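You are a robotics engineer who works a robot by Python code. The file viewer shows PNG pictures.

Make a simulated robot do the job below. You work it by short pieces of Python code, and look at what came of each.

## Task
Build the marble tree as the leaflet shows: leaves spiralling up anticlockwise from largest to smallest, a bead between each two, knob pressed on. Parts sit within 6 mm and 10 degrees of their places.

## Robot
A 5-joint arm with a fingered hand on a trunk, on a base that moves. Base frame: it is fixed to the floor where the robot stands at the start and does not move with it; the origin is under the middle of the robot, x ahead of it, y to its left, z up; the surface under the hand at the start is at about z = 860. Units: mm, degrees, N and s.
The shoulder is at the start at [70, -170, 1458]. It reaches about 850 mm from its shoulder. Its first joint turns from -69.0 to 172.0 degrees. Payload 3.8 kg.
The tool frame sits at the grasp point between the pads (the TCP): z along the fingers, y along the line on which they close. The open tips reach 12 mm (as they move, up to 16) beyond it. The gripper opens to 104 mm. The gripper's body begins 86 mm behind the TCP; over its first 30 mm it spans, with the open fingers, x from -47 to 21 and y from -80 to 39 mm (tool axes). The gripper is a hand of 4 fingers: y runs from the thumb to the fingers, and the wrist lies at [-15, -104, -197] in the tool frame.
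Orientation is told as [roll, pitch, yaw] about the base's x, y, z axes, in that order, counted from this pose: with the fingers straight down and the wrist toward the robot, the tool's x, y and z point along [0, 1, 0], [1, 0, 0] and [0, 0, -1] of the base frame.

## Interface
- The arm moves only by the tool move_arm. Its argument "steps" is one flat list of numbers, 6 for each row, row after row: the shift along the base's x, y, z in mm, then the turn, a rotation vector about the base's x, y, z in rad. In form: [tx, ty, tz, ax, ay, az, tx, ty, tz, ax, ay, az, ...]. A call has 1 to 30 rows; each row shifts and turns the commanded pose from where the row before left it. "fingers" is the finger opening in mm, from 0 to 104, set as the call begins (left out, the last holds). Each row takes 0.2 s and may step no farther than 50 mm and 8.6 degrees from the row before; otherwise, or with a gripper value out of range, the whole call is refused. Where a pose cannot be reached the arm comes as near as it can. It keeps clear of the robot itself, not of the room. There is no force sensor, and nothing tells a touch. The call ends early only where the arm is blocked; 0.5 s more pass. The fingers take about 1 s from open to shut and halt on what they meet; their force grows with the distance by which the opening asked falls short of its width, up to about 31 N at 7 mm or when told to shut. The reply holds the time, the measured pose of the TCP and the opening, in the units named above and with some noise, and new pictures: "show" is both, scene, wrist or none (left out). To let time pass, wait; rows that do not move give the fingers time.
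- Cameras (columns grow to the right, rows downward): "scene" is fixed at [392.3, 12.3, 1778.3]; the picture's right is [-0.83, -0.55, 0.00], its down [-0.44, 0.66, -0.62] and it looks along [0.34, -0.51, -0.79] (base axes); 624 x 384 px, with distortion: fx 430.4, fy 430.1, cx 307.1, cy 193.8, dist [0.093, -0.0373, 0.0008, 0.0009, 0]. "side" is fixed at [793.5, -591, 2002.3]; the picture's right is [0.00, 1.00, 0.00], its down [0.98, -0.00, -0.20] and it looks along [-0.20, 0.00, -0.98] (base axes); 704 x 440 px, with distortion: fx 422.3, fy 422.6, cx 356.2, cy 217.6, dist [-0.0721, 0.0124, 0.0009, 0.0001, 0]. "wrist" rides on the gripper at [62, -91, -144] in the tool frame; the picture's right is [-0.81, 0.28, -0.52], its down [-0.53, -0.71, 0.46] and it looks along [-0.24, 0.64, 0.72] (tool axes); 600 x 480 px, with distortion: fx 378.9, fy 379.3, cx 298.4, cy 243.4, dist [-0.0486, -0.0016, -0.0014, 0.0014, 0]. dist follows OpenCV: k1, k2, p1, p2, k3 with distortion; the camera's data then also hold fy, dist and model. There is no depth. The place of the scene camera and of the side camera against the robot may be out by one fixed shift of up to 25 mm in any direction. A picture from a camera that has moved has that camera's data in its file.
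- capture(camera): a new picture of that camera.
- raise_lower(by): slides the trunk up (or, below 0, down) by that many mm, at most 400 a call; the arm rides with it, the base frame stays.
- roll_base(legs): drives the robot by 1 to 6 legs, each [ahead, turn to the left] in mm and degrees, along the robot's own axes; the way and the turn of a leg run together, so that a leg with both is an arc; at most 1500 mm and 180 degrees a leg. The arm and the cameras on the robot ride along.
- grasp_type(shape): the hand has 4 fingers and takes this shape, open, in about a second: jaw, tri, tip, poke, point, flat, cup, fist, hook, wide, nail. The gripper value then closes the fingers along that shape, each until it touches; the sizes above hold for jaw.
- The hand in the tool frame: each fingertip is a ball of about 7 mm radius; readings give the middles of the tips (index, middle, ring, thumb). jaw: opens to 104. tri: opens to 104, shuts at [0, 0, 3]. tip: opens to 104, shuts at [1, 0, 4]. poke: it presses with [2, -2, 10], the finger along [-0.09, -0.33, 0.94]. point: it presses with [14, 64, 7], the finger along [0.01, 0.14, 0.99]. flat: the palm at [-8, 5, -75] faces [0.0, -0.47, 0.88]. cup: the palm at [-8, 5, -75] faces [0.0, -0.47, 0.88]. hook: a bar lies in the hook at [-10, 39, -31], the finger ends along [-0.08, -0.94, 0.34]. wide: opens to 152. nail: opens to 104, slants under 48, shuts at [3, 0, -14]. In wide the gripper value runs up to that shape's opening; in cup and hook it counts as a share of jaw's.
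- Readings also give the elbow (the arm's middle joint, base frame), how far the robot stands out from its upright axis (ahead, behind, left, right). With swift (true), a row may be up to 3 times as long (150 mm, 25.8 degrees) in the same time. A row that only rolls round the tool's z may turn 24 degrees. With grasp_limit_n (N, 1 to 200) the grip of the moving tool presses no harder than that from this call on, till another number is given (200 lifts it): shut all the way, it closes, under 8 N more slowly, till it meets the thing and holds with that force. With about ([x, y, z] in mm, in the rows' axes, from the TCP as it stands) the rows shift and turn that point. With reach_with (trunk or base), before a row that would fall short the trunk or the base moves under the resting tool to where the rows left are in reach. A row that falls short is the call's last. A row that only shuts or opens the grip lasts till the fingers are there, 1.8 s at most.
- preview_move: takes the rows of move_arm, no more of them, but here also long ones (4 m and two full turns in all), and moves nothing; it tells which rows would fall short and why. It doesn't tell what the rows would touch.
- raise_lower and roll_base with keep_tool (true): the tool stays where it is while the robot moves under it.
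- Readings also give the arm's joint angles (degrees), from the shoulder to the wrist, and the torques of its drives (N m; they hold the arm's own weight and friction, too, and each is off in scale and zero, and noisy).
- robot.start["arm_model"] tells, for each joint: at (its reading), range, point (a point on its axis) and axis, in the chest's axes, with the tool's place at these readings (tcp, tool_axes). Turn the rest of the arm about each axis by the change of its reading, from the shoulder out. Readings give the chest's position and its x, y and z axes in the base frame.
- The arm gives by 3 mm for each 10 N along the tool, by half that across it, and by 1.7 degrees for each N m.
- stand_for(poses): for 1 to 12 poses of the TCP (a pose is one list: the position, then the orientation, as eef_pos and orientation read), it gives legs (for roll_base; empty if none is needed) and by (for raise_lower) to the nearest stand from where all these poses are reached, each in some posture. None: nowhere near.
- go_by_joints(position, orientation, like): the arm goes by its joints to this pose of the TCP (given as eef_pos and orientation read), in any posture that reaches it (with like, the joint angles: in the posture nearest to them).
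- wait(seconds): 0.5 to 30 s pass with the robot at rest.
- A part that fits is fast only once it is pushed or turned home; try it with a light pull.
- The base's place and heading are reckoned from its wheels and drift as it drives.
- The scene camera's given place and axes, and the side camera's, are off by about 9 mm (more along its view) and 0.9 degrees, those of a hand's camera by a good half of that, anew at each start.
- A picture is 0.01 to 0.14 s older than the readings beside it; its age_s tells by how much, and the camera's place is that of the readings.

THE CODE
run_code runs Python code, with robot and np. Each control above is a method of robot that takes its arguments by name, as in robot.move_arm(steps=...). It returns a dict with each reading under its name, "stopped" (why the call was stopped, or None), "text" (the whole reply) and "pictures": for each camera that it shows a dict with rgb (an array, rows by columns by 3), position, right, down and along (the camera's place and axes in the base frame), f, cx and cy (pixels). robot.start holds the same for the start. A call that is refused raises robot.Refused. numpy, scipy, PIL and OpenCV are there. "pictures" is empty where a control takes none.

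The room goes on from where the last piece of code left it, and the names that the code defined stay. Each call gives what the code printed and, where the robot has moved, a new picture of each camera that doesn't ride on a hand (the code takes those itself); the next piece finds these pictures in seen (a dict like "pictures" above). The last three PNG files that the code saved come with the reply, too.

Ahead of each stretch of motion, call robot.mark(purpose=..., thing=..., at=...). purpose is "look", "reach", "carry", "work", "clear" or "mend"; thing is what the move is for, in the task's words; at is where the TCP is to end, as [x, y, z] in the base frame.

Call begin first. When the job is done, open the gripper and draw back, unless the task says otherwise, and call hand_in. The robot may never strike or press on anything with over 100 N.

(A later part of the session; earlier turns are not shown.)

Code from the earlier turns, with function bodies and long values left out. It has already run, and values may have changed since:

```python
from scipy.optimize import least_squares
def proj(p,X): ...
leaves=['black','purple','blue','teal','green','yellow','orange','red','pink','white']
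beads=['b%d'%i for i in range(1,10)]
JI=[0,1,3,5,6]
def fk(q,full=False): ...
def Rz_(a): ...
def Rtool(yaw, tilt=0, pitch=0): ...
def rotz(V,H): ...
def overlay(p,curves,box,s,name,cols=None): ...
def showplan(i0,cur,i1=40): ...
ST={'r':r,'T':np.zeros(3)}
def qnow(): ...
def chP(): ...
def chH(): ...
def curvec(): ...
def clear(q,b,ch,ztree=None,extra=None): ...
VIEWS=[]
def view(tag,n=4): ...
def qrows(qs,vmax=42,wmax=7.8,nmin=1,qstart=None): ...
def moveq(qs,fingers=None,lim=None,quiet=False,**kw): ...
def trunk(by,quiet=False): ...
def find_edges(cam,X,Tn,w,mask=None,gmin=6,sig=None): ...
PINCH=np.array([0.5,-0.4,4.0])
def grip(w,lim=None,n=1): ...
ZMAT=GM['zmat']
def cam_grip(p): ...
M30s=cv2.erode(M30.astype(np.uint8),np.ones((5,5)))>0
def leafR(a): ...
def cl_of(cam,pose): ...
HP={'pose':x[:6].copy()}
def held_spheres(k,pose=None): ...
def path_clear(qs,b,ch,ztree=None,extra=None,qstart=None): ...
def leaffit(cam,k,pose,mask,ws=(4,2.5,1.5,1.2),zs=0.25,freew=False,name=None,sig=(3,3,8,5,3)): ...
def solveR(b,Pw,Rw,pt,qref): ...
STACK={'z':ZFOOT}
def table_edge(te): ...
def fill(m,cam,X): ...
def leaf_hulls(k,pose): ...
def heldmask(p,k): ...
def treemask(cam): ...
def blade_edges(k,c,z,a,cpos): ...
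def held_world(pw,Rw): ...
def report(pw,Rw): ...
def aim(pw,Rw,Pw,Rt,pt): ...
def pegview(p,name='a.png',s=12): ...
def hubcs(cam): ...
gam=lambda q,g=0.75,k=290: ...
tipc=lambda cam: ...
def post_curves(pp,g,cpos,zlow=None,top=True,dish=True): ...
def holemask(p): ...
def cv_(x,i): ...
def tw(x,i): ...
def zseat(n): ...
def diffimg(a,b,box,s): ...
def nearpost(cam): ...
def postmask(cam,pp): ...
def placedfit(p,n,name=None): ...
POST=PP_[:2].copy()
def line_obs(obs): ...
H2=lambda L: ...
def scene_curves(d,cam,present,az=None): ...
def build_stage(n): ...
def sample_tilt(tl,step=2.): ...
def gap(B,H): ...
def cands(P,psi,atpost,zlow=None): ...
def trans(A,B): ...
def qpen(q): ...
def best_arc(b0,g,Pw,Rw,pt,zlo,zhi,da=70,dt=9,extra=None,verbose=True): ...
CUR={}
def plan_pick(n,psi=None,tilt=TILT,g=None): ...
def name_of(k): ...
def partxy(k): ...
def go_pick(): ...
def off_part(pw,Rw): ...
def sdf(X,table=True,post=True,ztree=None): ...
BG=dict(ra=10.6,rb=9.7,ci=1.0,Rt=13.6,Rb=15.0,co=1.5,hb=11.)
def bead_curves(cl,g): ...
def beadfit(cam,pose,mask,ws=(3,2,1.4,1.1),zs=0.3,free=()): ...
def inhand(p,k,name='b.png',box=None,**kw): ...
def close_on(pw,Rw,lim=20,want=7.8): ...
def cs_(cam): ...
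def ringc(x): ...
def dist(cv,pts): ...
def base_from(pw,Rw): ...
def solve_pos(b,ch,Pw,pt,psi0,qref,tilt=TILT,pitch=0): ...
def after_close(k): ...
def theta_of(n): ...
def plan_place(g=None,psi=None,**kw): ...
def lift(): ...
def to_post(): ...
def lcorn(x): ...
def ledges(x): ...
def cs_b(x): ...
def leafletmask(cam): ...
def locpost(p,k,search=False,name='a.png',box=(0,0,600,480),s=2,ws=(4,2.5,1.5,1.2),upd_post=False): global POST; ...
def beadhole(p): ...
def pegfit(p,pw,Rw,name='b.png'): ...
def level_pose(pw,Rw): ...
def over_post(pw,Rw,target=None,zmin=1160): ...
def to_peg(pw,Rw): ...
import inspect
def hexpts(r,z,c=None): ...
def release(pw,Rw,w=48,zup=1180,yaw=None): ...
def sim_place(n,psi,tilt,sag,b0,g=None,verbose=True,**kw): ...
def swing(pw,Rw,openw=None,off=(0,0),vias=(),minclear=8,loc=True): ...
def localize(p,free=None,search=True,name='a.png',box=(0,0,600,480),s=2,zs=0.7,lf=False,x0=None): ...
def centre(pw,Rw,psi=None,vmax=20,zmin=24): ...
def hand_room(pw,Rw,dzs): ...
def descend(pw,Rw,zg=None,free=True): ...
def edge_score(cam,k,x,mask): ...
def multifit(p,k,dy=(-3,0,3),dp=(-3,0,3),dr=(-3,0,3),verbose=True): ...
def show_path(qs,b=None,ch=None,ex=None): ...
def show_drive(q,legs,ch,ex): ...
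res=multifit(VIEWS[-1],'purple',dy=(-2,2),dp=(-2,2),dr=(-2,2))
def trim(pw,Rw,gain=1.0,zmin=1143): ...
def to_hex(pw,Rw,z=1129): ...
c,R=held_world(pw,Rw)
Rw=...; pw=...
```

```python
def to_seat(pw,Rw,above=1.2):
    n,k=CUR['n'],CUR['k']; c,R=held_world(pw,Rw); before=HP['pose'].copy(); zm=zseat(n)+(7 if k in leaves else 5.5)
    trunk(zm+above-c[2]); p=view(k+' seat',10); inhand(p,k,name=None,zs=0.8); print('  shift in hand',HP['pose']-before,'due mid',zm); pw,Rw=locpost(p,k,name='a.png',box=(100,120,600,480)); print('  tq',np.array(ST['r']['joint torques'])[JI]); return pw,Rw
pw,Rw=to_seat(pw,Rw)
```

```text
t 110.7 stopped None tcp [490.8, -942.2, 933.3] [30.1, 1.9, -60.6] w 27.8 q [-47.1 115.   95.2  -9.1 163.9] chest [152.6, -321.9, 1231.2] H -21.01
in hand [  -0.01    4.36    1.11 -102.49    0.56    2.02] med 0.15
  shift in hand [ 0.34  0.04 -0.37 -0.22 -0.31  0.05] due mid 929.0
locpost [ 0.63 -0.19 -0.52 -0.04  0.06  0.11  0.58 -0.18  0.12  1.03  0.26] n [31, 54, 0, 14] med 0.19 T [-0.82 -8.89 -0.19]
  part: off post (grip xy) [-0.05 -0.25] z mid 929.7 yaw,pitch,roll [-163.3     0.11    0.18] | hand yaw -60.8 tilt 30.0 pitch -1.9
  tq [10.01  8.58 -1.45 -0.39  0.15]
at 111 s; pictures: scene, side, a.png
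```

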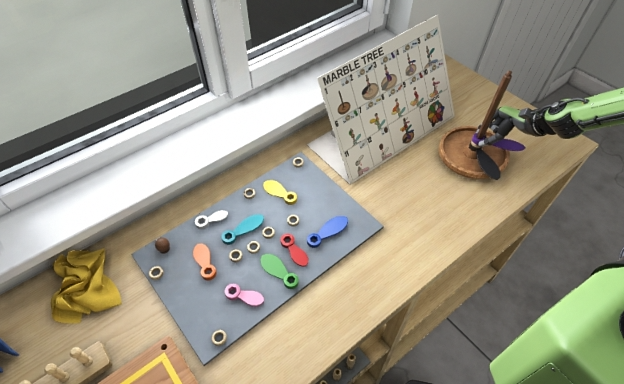

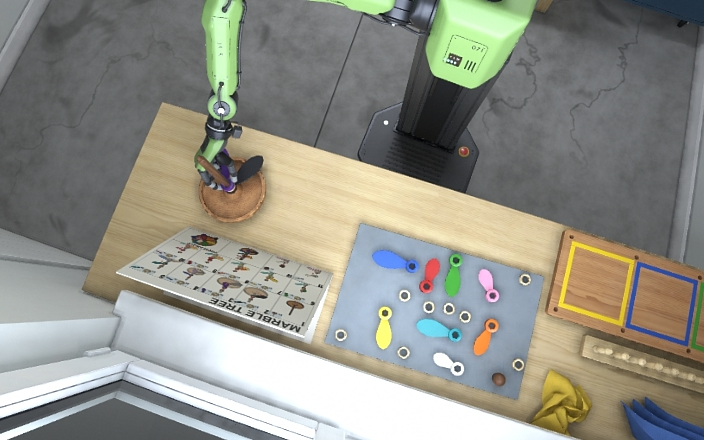

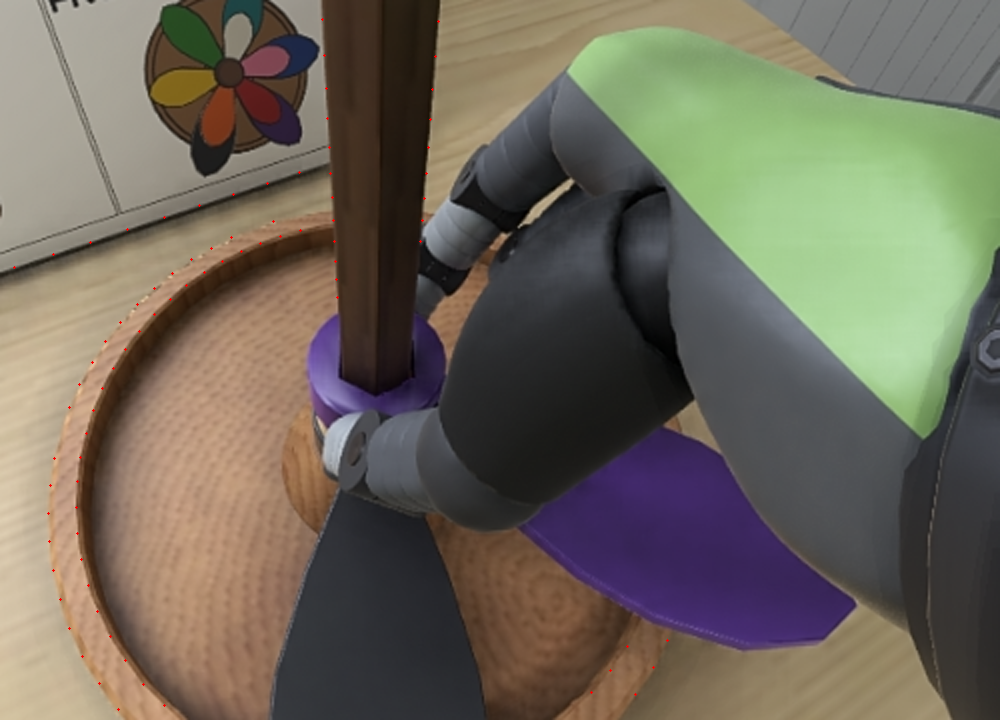

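```python
p=release(pw,Rw); pw,Rw=locpost(p,None,name='a.png',box=(100,200,600,480)); print(pw+Rw@PINCH); placedfit(p,2)
showplan(6,curvec(),12); plan_pick(3)
```

```text
t 112.0 stopped None tcp [490.5, -942.3, 932.9] [29.9, 2.0, -60.5] w 47.2 q [-47.1 115.   95.2  -9.1 163.9] chest [152.4, -322.1, 1231.2] H -20.99
tips [1.6, 31.2, 3.9] [-0.1, -31.9, 2.9] tq [9.96, 9.36, 0.98, -1.39, 0.23, -0.19, 0.2]
in hand [  -0.18    4.9     1.16 -102.01    3.38    1.45] med 0.21
  part: off post (grip xy) [-0.22  0.29] z mid 929.8 yaw,pitch,roll [-162.91    2.95   -0.38] | hand yaw -60.8 tilt 30.0 pitch -1.9
t 115.3 stopped None tcp [489.2, -941.2, 1182.3] [29.8, 2.0, -60.6] w 47.8 q [-47.2 115.   95.3  -9.2 163.9] chest [151.9, -322.2, 1483.5] H -20.99
locpost [ 0.6  -0.64  0.22 -0.05  0.06 -0.05  0.21 -0.16 -0.06 -0.31 -0.62] n [32, 44, 0, 67] med 0.14 T [ 0.36 -8.97 -0.24]
[ 488.1  -951.06 1179.75]
placed purple z mid 929.7 (due 929.0) yaw 196.3 (due 196.7) pitch 1.9 roll 0.0 med 0.08
b5     pick  uvH [ 200. -298.   47.] ch 1190.0 q [-44. 105.  86.   2. 151.] psi 10.0 tag 0.0 rel [ 514. -519. -311.] arc [-52.  68.  -1.]
b5     place uvH [  45. -446.    7.] ch 1232.0 q [-44. 105.  73.  14. 151.] psi -30.0 tag 0.0 rel [ 512. -576. -288.] arc [-218.  -40.    1.]
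blue   pick  uvH [ 161. -364.   32.] ch 1168.0 q [-42. 112. 103.  -8. 152.] psi 4.0 tag -80.0 rel [ 525. -396. -289.] arc [143.  24.  -2.]
blue   place uvH [ 184. -348.    6.] ch 1250.0 q [-47.  95.  48.  66. 114.] psi 7.0 tag -80.0 rel [ 358. -602. -295.] arc [ 28. -26.  -0.]
b6     pick  uvH [ 185. -343.   77.] ch 1283.0 q [-44.  82.  66.  29. 122.] psi 50.0 tag 0.0 rel [ 368. -596. -404.] arc [ 5. 72.  2.]
b6     place uvH [ 125. -426.   -4.] ch 1248.0 q [-42. 110.  88.   8. 149.] psi -30.0 tag 0.0 rel [ 533. -468. -279.] arc [-112.  -82.   -1.]
arc -78 68.3 (resid -1) cost 2.7 q [-45. 109.  80.   7. 156.] z -283 [-300 -265] dq 3.6 gap 45
b5 psi 10.0 tag 0.0 drive clear 33 swing clear 234 fingers 9.3 hover z 1200
at 115 s; pictures: scene, side, a.png
```

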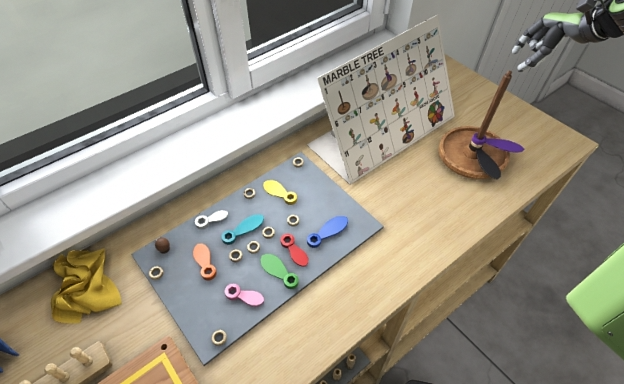

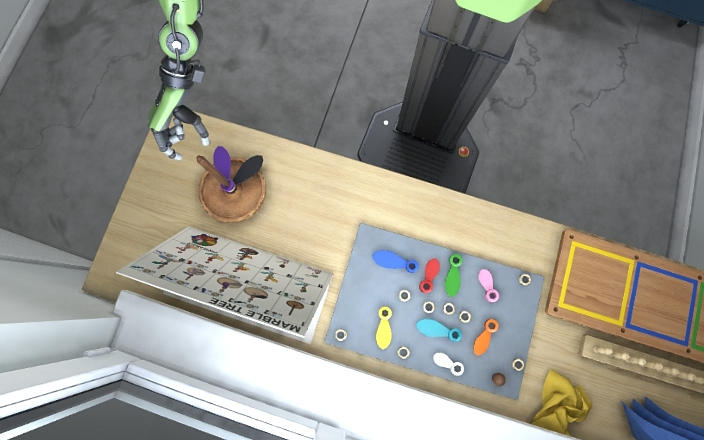

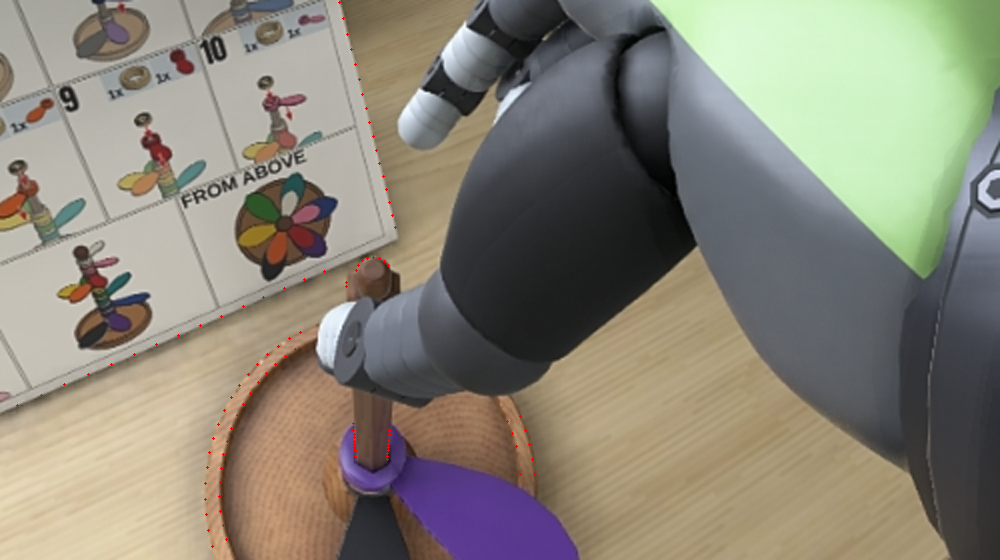

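```python
def basefrom(pw):
    H=chH()+ST['T'][2]; pf,Rf=fk(qnow()); return np.r_[(pw-Rz_(H)@pf)[:2],H]
def lower_first(pw,Rw,h=48):
    """high posture: bring the trunk down before the last arm move"""
    k=CUR['k']; b=basefrom(pw); q,z=solveR(b,partxy(k),Rtool(CUR['psi'],CUR['tilt']),PINCH,CUR['arc'][4]); rows,qk=qrows([q])
    zs=[(fk(x)[0]+fk(x)[1]@PINCH)[2] for x in [qnow()]+list(qk)]; ch=ZMAT+h-min(zs); by=ch-chP()[2]
    cl=min([clear(qnow(),b,c,STACK['z']+2) for c in np.linspace(ch,chP()[2],8)]+[path_clear([q],b,ch,STACK['z']+2)])
    print('lower by',round(by),'clear',round(cl),'end above mat',round(ch+z-ZMAT),'dq',(q-qnow()).round())
    if by>-40: return pw,Rw
    assert cl>18
    trunk(by); p=view(k+' lowered',6); pw,Rw=localize(p,search=False,name=None); off_part(pw,Rw); return pw,Rw
pw,Rw=go_pick(); pw,Rw=lower_first(pw,Rw)
```

```text
t 118.9 stopped None tcp [780.8, -239.8, 1183.5] [30.0, 2.0, 8.8] w 47.8 q [-47.2 115.   95.2  -9.1 163.9] chest [82.9, -338.4, 1482.5] H 48.51
loc [ 3.87 -8.17  0.29 -0.06  0.02 -1.    0.    0.    0.  ] n 324 med 0.22 T [ 8.59 -3.51 -1.24] pinch [ 783.91 -257.19 1179.95] yaw 7.6 tilt 29.9 pitch -2.0
base [  84.15 -343.62   47.27] planned [  79.34 -348.24   47.1 ]
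lower by -262 clear 22 end above mat 58 dq [  3.  -7. -14.  15. -10.]
t 122.4 stopped None tcp [781.6, -239.3, 921.7] [29.9, 2.0, 8.8] w 47.8 q [-47.2 115.1  95.2  -9.2 164. ] chest [81.9, -338.3, 1220.2] H 48.48
loc [-0.43 -0.35 -0.36 -0.04  0.12 -0.03  0.    0.    0.  ] n 173 med 0.23 T [ 8.27 -3.52 -1.27] pinch [ 783.79 -257.42  917.96] yaw 7.5 tilt 29.9 pitch -2.1
  pinch off part (grip xy) [-41.5   68.55] above mat 47.6
at 122 s; pictures: scene, side, a.png
```

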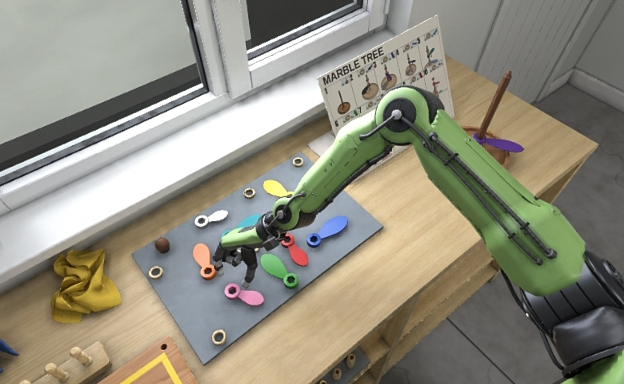

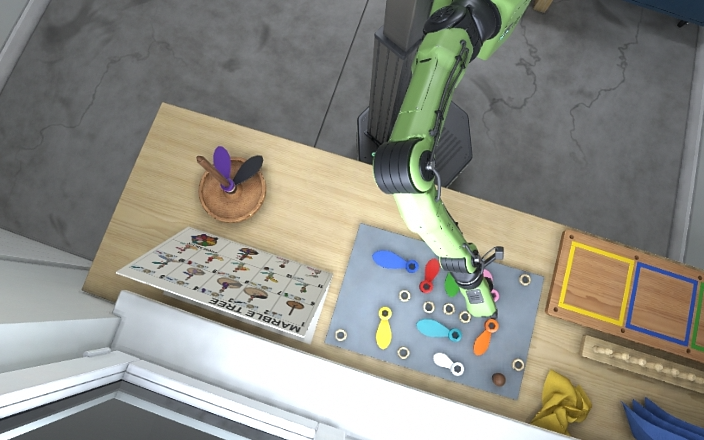

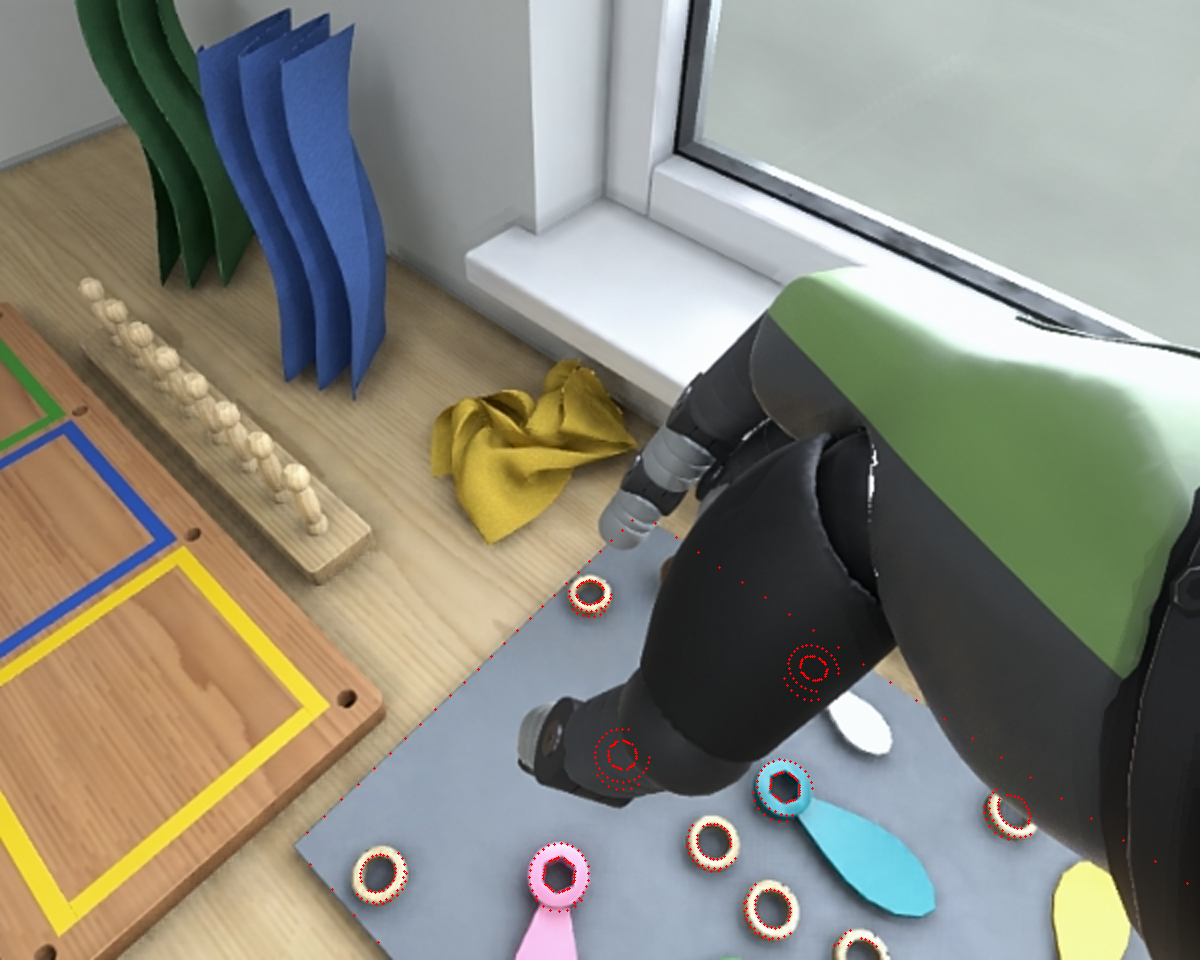

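```python
def goff():
    return rotz(np.array([0.8,0.]),CUR['psi']) if CUR['k'] in beads else np.zeros(2)
pw,Rw=swing(pw,Rw,openw=44,off=goff())
```

```text
to [-44.67 107.87  80.83   6.4  154.23] hover z 930 clear 29
t 123.4 stopped None tcp [834.7, -301.6, 933.4] [30.1, 0.0, 11.4] w 42.6 q [-44.6 107.7  80.8   6.5 154.1] chest [82.2, -338.5, 1220.2] H 48.48
loc [ 0.02  0.56  0.01 -0.03 -0.02  0.09  0.    0.    0.  ] n 235 med 0.27 T [ 7.8  -4.21 -1.18] pinch [ 835.14 -320.49  929.31] yaw 10.2 tilt 30.0 pitch -0.0
  pinch off part (grip xy) [ 1.1  -0.76] above mat 59.0
at 123 s; pictures: scene, side, b.png
```

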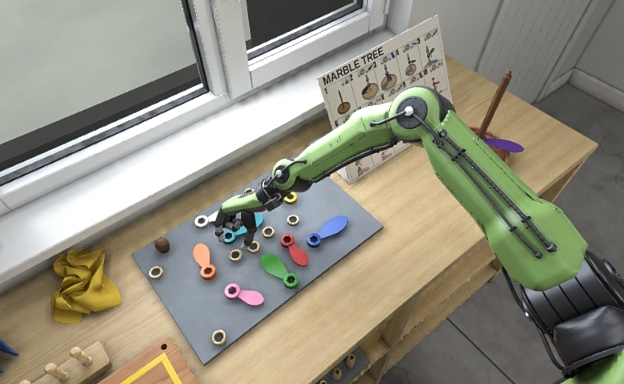

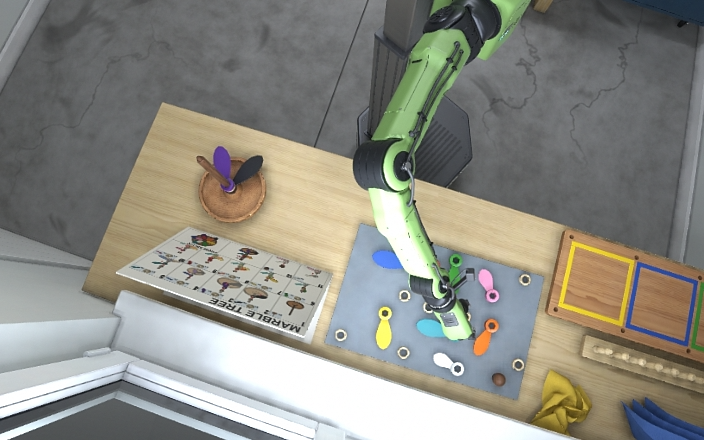

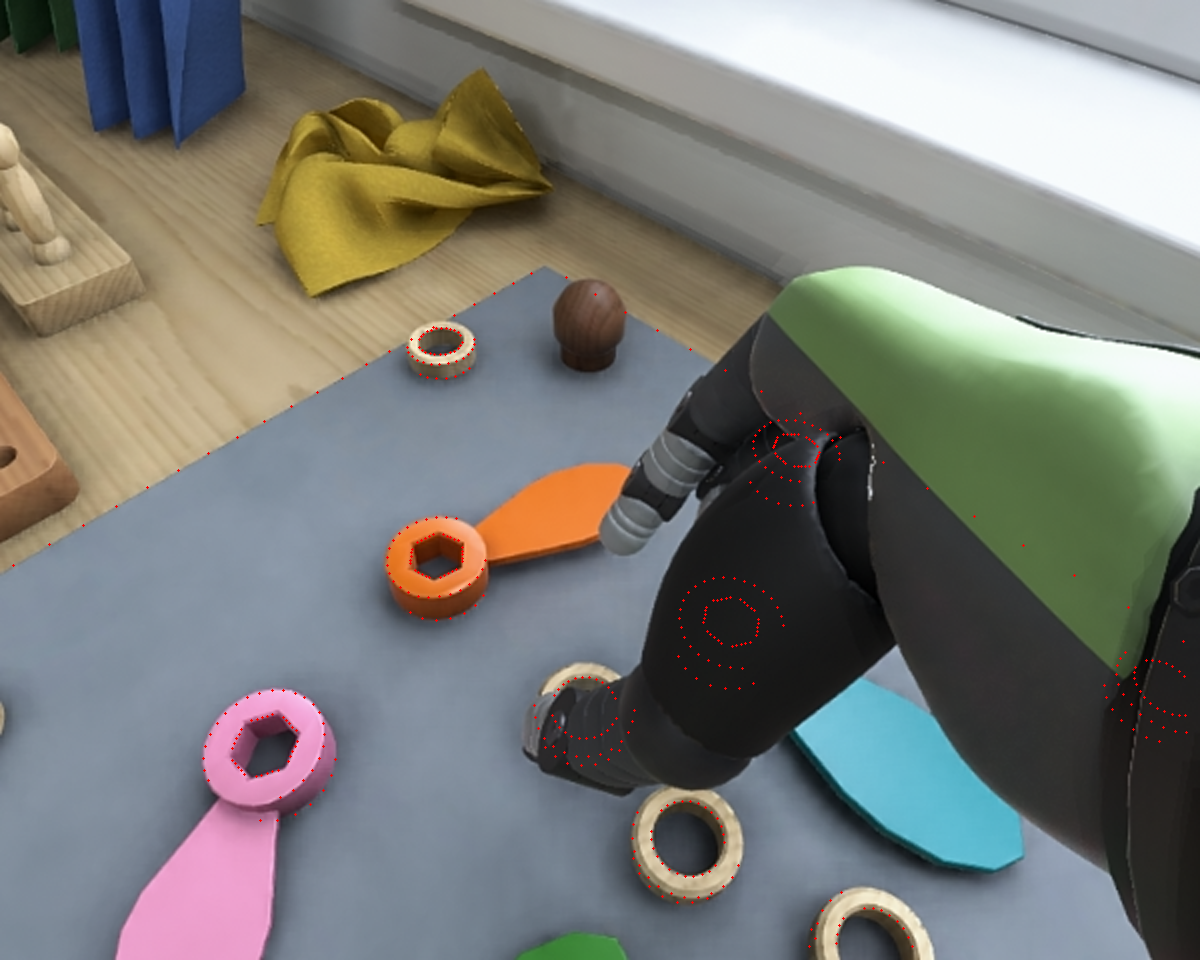

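```python
KV=[VIEWS[-1]]
pw,Rw=descend(pw,Rw,ZMAT+7.3)
```

```text
t 124.6 stopped None tcp [833.8, -300.4, 882.4] [30.1, 0.0, 11.4] w 42.8 q [-44.6 107.9  80.9   6.4 154.3] chest [82.6, -338.9, 1169.0] H 48.48
dtq [ 0.28 -1.2   0.09  0.04 -0.12]
loc [ 0.41 -1.01 -1.46 -0.08  0.03 -0.   -0.05 -0.24  0.  ] n 272 med 0.27 T [ 8.23 -5.18 -1.18] pinch [ 835.18 -319.95  877.35] yaw 10.1 tilt 30.0 pitch 0.0
  pinch off part (grip xy) [ 1.33 -0.01] above mat 7.0
at 125 s; pictures: scene, side, a.png
```

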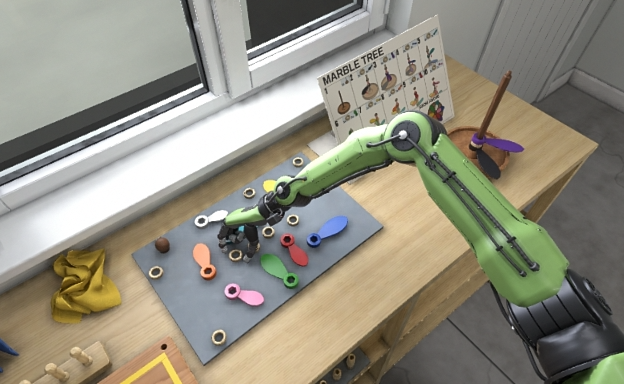

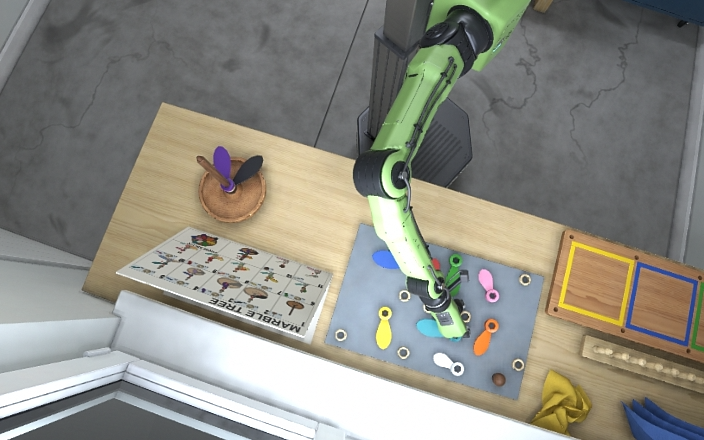

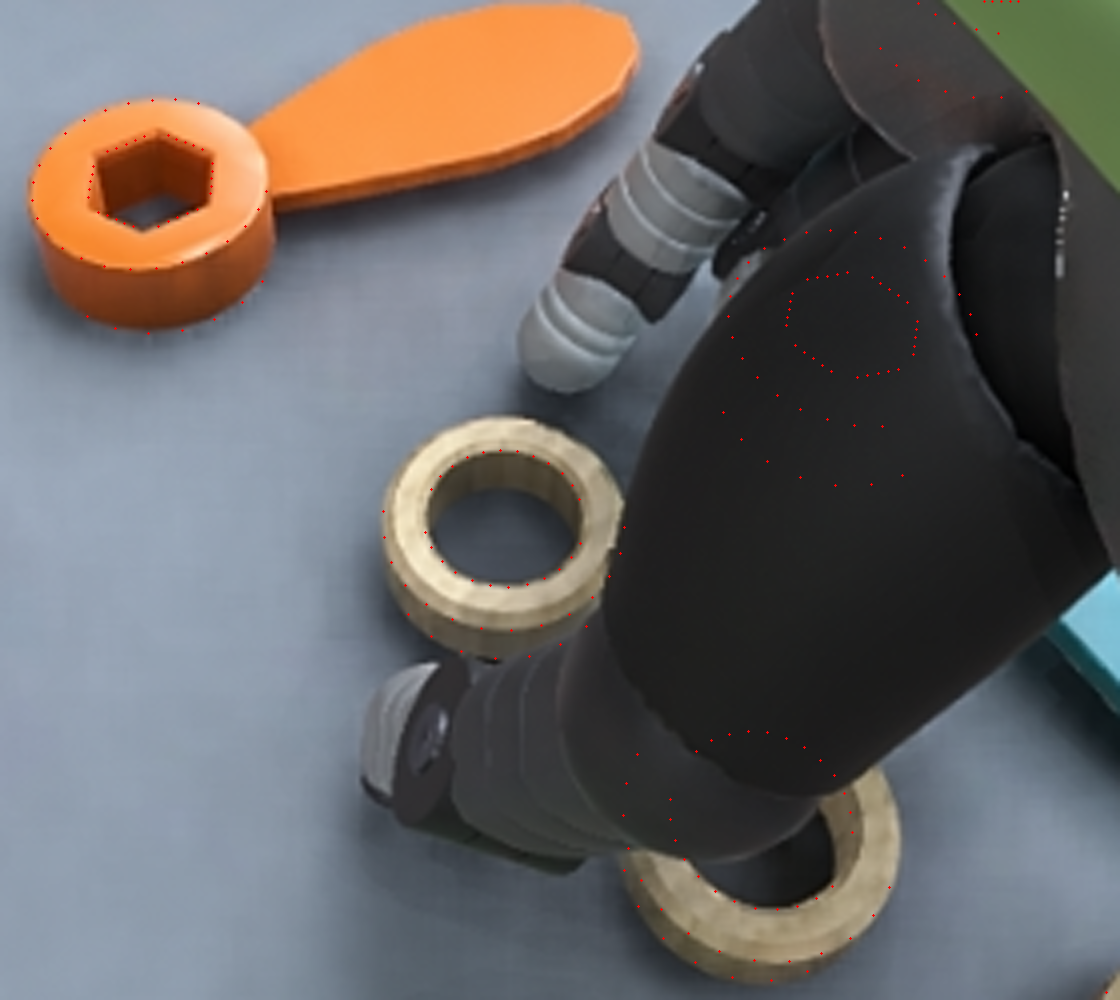

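```python
grip(0,5); p=after_close('b5'); inhand(p,'b5'); plan_place()
```

```text
t 125.4 stopped None tcp [833.4, -300.6, 882.6] [30.1, 0.1, 11.4] w 26.8 q [-44.7 107.9  80.8   6.5 154.3] chest [82.3, -339.1, 1169.1] H 48.48
tips [-0.2, 20.2, 4.5] [0.7, -22.6, 3.2] tq [8.06, 11.1, 1.02, -2.16, 0.22, -0.11, 0.19]
loc [ 0.01  0.16 -1.4  -0.04  0.01 -0.01  0.    0.    0.  ] n 247 med 0.27 T [ 8.29 -4.91 -1.19] pinch [ 834.86 -320.08  877.48] yaw 10.1 tilt 30.1 pitch -0.1
expected [-0.4   0.08 -1.63  0.   -0.05 -0.06]
in hand [ 2.    1.01 -8.19  0.   -1.03  1.23] med 0.27
arc -96 -50.7 (resid -2) cost 2.3 q [-46. 109.  80.   8. 155.] z -303 [-319 -286] dq 3.5 gap 69
place yaw -40.0 tilt 28.8 pitch -1.0 chest 1486 swing clear 231 lean 2 drive clear 27
clear at seat 14.0 chest low 1246
at 126 s; pictures: scene, side, b.png
```

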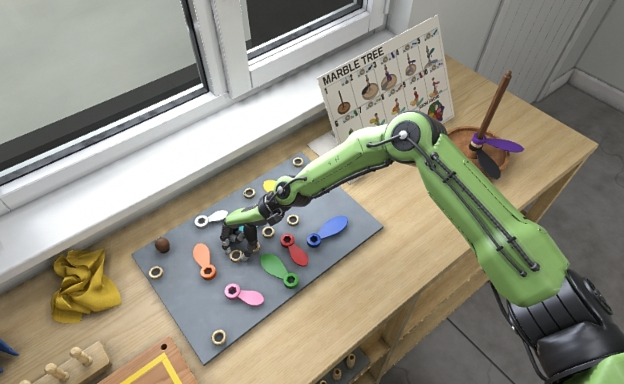

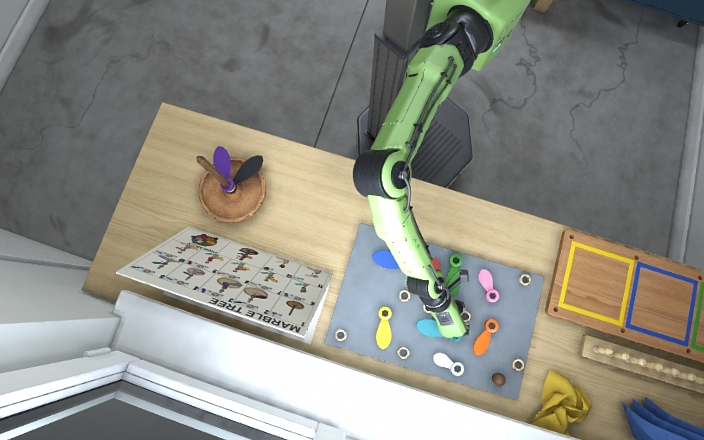

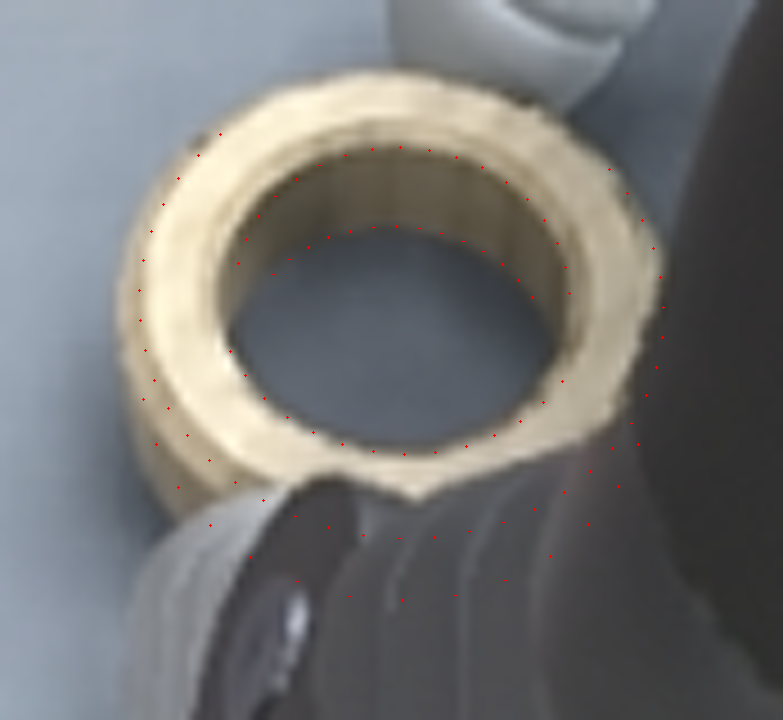

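```python
def rob(r): return np.sign(r)*np.sqrt(np.log1p(r*r))
def beadfit(cam,pose,mask,ws=(3,2,1.4,1.1),zs=0.3,free=()):
    x=np.r_[pose,[BG[k] for k in free]]; x0=x.copy(); G=lambda x:{**BG,**dict(zip(free,x[6:]))}
    def pts(x,cl): X,T=bead_curves(cl,G(x)); R=leafR(x[3:6]); return x[:3]+X@R.T,T@R.T
    for w in ws:
        cl=cl_of(cam,x[:6]); e,n,ok=find_edges(cam,*pts(x,cl),w,mask,gmin=4)
        o=least_squares(lambda x:np.r_[rob((((proj(cam,pts(x,cl)[0])-e)*n).sum(1)/0.45)[ok]),(x-x0)/np.r_[3,3,zs,0.01,3,3,[0.5]*len(free)]],x,max_nfev=12); x=o.x
    return x[:6],np.median(np.abs(o.fun[:ok.sum()]))*.45,pts(x,cl)[0]
src=inspect.getsource(leaffit).replace("np.r_[(((proj(cam,Xa)-e)*n).sum(1)/wt)[ok],","np.r_[rob((((proj(cam,Xa)-e)*n).sum(1)/wt)[ok]),").replace("least_squares(f,x,loss='cauchy',max_nfev=12)","least_squares(f,x,max_nfev=12)")
leaffit_old=leaffit; exec(src)
HP['pose']=np.array([-1.2,0.1,-1.63,0,0,0]); inhand(p,'b5',zs=0.2)
```

```text
in hand [-1.99  0.47 -1.61  0.    0.03 -0.84] med 0.12
at 126 s; pictures: b.png
```

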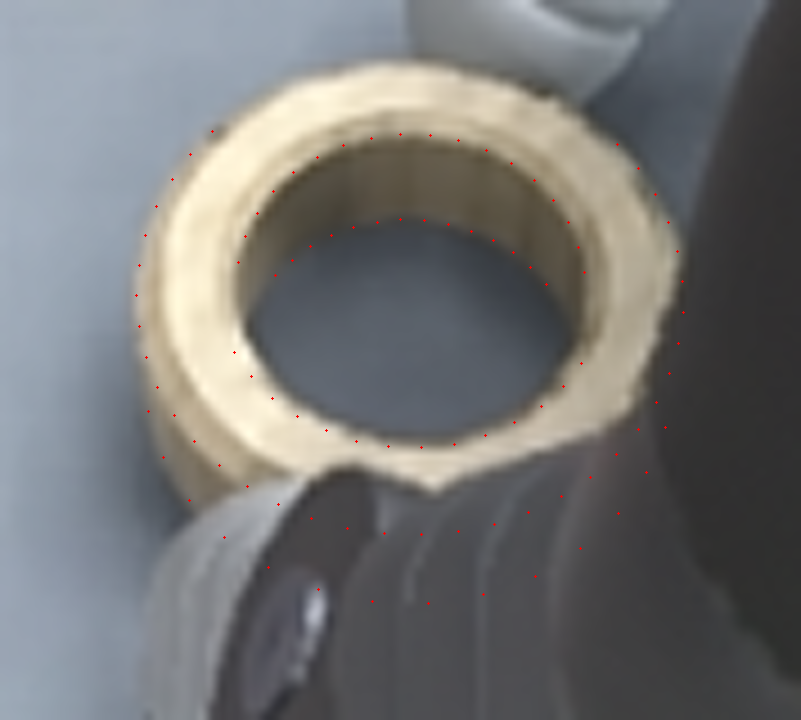

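```python
def inhand(p,k,name='b.png',box=None,**kw):
    cg=cam_grip(p); kw.setdefault('zs',0.5)
    x,m,X=(leaffit(cg,k,HP['pose'],M30s,**kw) if k in leaves else beadfit(cg,HP['pose'],M30s,**kw)); HP['pose']=x; print('in hand',x,'med',round(m,2)); uv=proj(cg,X)
    if name:
        lo=np.maximum(uv.min(0)-14,0).astype(int); hi=np.minimum(uv.max(0)+14,[600,480]).astype(int); overlay(gam(p,.8,265),[uv],box or (*lo,*hi),4 if k in leaves else 6,name)
    return x
plan_place(); p=lift(); plan_place(CUR['g2']); o=CUR['arc2']; show_drive(o[4],[o[1:3]],chP()[2],held_spheres('b5'))
pw,Rw=to_post()
```

```text
arc -96 -50.7 (resid -2) cost 2.4 q [-44. 107.  79.   9. 154.] z -285 [-302 -266] dq 3.6 gap 69
place yaw -40.0 tilt 30.8 pitch 0.0 chest 1469 swing clear 228 lean 1 drive clear 21
clear at seat 16.0 chest low 1228
t 129.4 stopped None tcp [834.2, -300.3, 1179.3] [30.1, 0.1, 11.2] w 22.1 q [-44.7 107.7  81.    6.3 154.1] chest [84.1, -338.7, 1469.4] H 48.48
[0.2, 17.2, 5.3] [0.5, -21.7, 2.0]
in hand [-2.46  0.59 -1.46  0.   -0.05  0.08] med 0.1
arc -98 -50.7 (resid -2) cost 2.4 q [-45. 108.  79.   8. 154.] z -287 [-304 -269] dq 3.5 gap 68
place yaw -40.0 tilt 29.9 pitch -0.0 chest 1471 swing clear 227 lean 0 drive clear 21
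clear at seat 16.0 chest low 1230
[(227, 11), (218, 11), (204, 10), (158, 10), (122, 9), (107, 0), (103, 17), (115, 17), (132, 17), (129, 13), (92, 7), (47, 29), (19, 29)] gap [ 55.  63.  73.  86. 101. 117. 122. 123. 126. 131. 138. 146. 157.]
t 130.0 stopped None tcp [840.6, -302.7, 1186.7] [29.8, 0.1, 11.6] w 22.1 q [-44.7 108.4  79.3   8.3 154.5] chest [84.0, -338.6, 1469.4] H 48.48
t 132.8 stopped None tcp [493.4, -947.3, 1186.1] [30.0, 0.0, -40.1] w 22.0 q [-44.6 108.3  79.3   8.3 154.4] chest [-2.6, -376.3, 1469.5] H -3.27
in hand [-2.19  0.68 -1.59 -0.    2.07 -0.87] med 0.18
locpost [ 4.04  4.83  0.89 -0.15  0.02  0.91  0.04 -0.19  0.   -0.04 -0.55] n [53, 65, 0, 61] med 0.26 T [-2.9  -7.57 -0.28]
  part: off post (grip xy) [-1.42 -7.42] z mid 1182.8 yaw,pitch,roll [-40.31   2.03  -0.96] | hand yaw -40.3 tilt 29.9 pitch 0.0
base [  -7.32 -383.85   -3.54] planned [  -2.7  -380.78   -3.37]
at 133 s; pictures: scene, side, b.png, a.png
```

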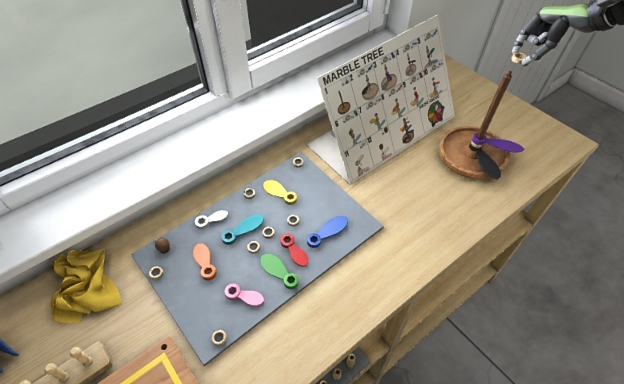

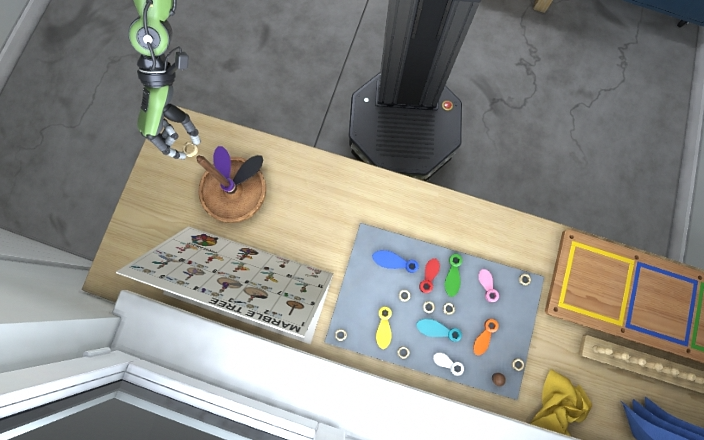

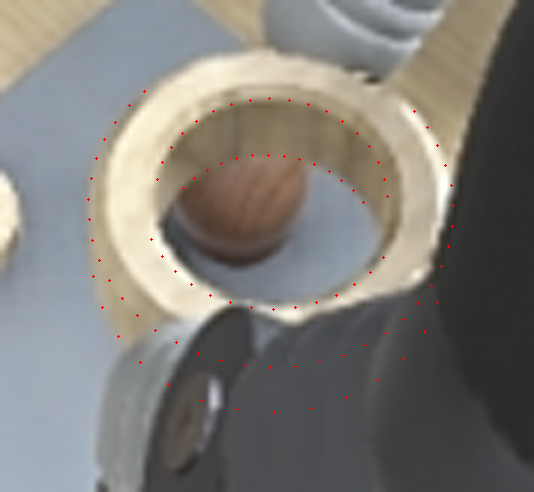

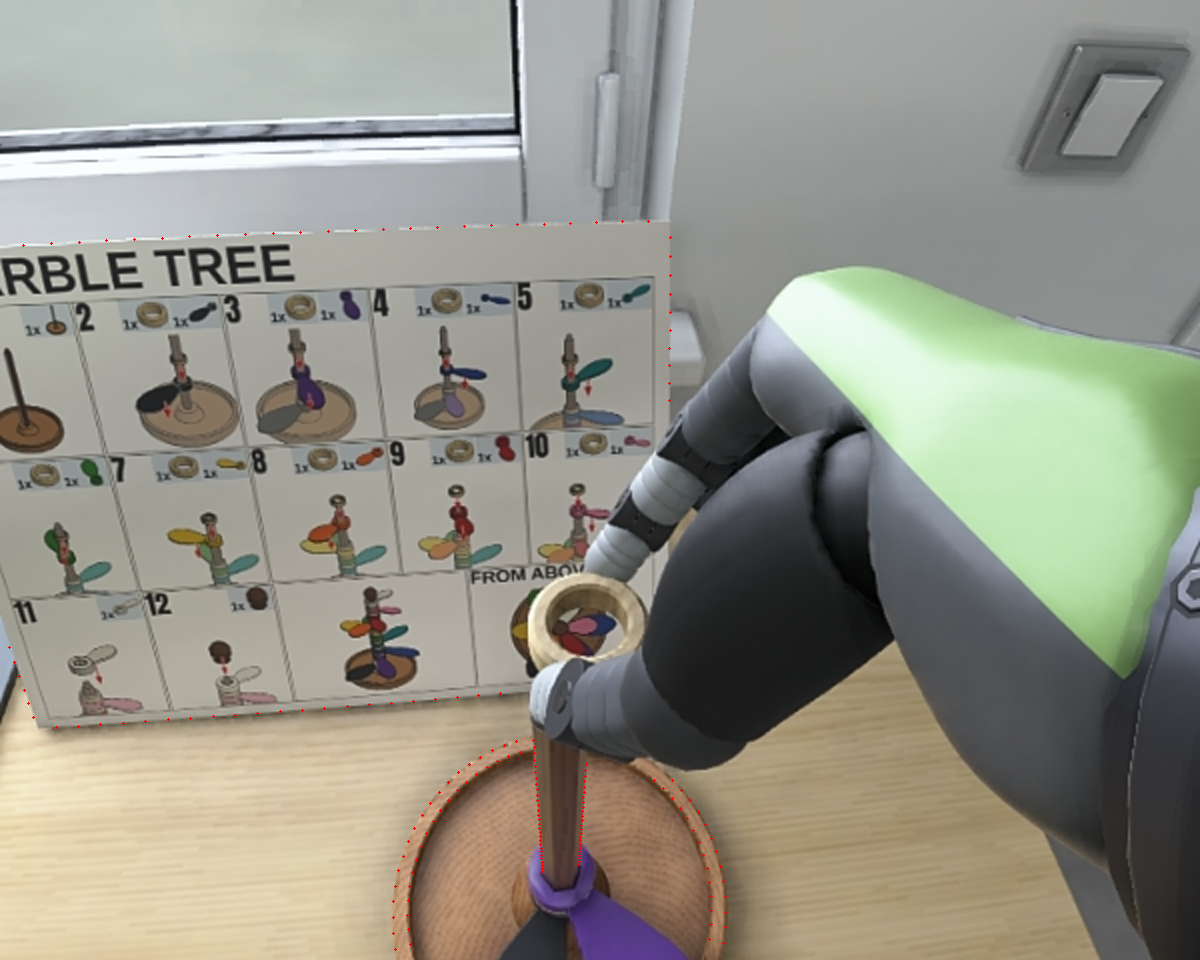

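```python
pw,Rw=over_post(pw,Rw); pw,Rw=to_peg(pw,Rw)
```

```text
aim [-43.52 108.34  80.52   6.93 154.31] 1189.0529445554225
t 133.7 stopped None tcp [498.5, -942.5, 1193.7] [30.6, -0.9, -40.0] w 22.0 q [-43.6 108.5  80.6   6.9 154.4] chest [-3.8, -375.9, 1469.2] H -3.25
in hand [-2.03  0.68 -1.77  0.    1.48 -1.44] med 0.19
locpost [ 0.58  0.18  0.71 -0.08  0.02 -0.16 -0.69  0.54 -0.05  0.09 -1.05] n [55, 67, 0, 63] med 0.26 T [ 0.95 -6.59 -0.43]
  part: off post (grip xy) [0.62 0.16] z mid 1189.4 yaw,pitch,roll [-40.42   0.52  -0.99] | hand yaw -40.4 tilt 30.5 pitch 1.0
t 134.8 stopped None tcp [498.6, -941.7, 1154.1] [30.6, -0.9, -40.0] w 22.0 q [-43.5 108.4  80.5   7.  154.4] chest [-4.6, -376.0, 1428.7] H -3.26
in hand [-1.92  0.74 -1.92  0.    1.24 -1.04] med 0.16
locpost [ 0.21  0.21  0.87 -0.12  0.03  0.05 -0.3   0.12 -0.12 -0.04 -1.07] n [41, 61, 0, 56] med 0.23 T [ 0.64 -6.93 -0.38]
  part: off post (grip xy) [0.61 0.82] z mid 1149.2 yaw,pitch,roll [-40.35   0.24  -0.54] | hand yaw -40.4 tilt 30.5 pitch 1.0
  peg: n 24 part off peg (grip xy) [0.47 0.72]
at 135 s; pictures: scene, side, b.png
```

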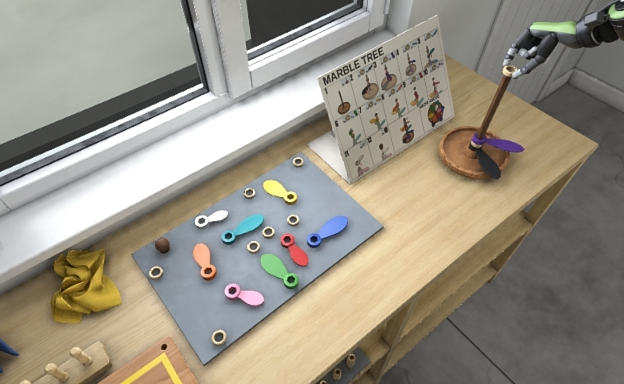

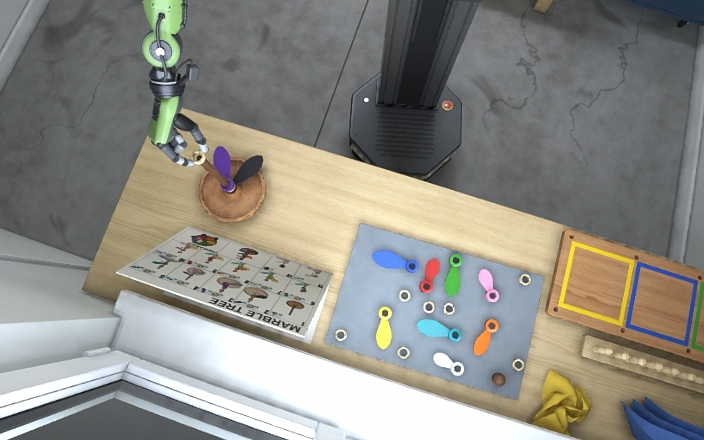

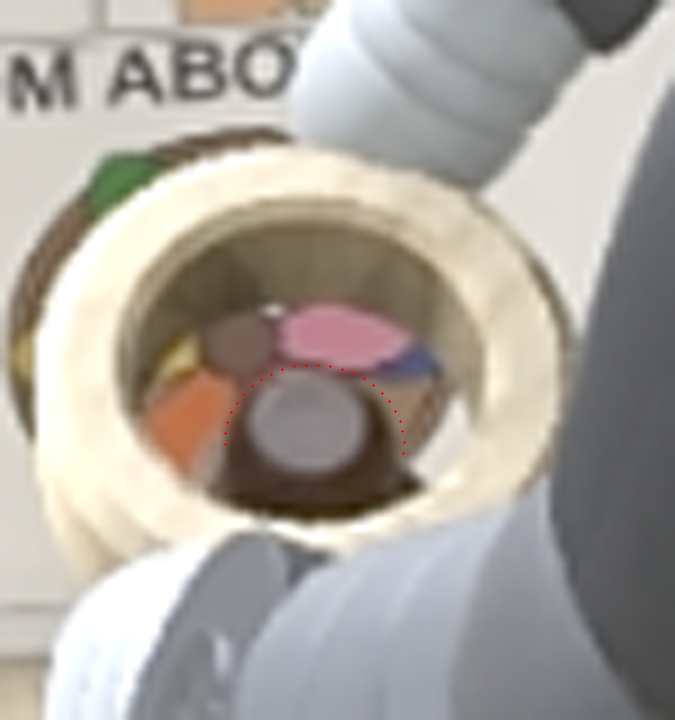

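```python
def slide(pw,Rw,z=1128):
    b0=HP['pose'].copy(); pw,Rw=to_hex(pw,Rw,z); d=HP['pose']-b0; c,R=held_world(pw,Rw)
    if d[2]>1.6 or np.abs(d[3:]).max()>3 or c[2]>z+3: print('CHECK before sliding on'); return pw,Rw
    return to_seat(pw,Rw)
pw,Rw=slide(pw,Rw)
```

```text
t 135.8 stopped None tcp [498.2, -943.3, 1132.3] [30.4, -1.0, -40.1] w 22.0 q [-43.6 108.3  80.6   6.8 154.3] chest [-4.4, -375.4, 1409.3] H -3.26
in hand [-1.95  0.79 -1.9  -0.    0.78 -0.68] med 0.19
  shift in hand [-0.02  0.05  0.02 -0.   -0.45  0.36]
locpost [-0.48  0.92  0.31 -0.06  0.03  0.03  0.24 -0.24 -0.04 -0.17 -0.64] n [35, 60, 0, 55] med 0.21 T [-0.5  -5.98 -0.36]
  part: off post (grip xy) [-0.54 -0.03] z mid 1127.6 yaw,pitch,roll [-40.44  -0.21  -0.31] | hand yaw -40.4 tilt 30.4 pitch 1.0
  tq [ 8.56 10.57 -1.55 -0.09  0.18]
t 138.4 stopped None tcp [499.7, -942.2, 947.7] [30.6, -1.0, -40.0] w 21.7 q [-43.5 108.4  80.5   7.1 154.4] chest [-4.3, -375.7, 1222.1] H -3.26
in hand [-2.53  0.85 -1.41 -0.    1.44  0.43] med 0.2
  shift in hand [-0.59  0.06  0.48  0.    0.65  1.11] due mid 941.5
locpost [-0.39 -1.22 -0.4  -0.06  0.04  0.    0.22 -0.38  0.07  1.01  0.08] n [31, 57, 0, 26] med 0.19 T [-1.18 -6.85 -0.35]
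  part: off post (grip xy) [-0.44  0.1 ] z mid 942.7 yaw,pitch,roll [-40.32   0.47   0.99] | hand yaw -40.3 tilt 30.6 pitch 1.0
  tq [ 8.88 10.59 -1.72 -0.18  0.16]
at 139 s; pictures: scene, side, b.png, a.png
```

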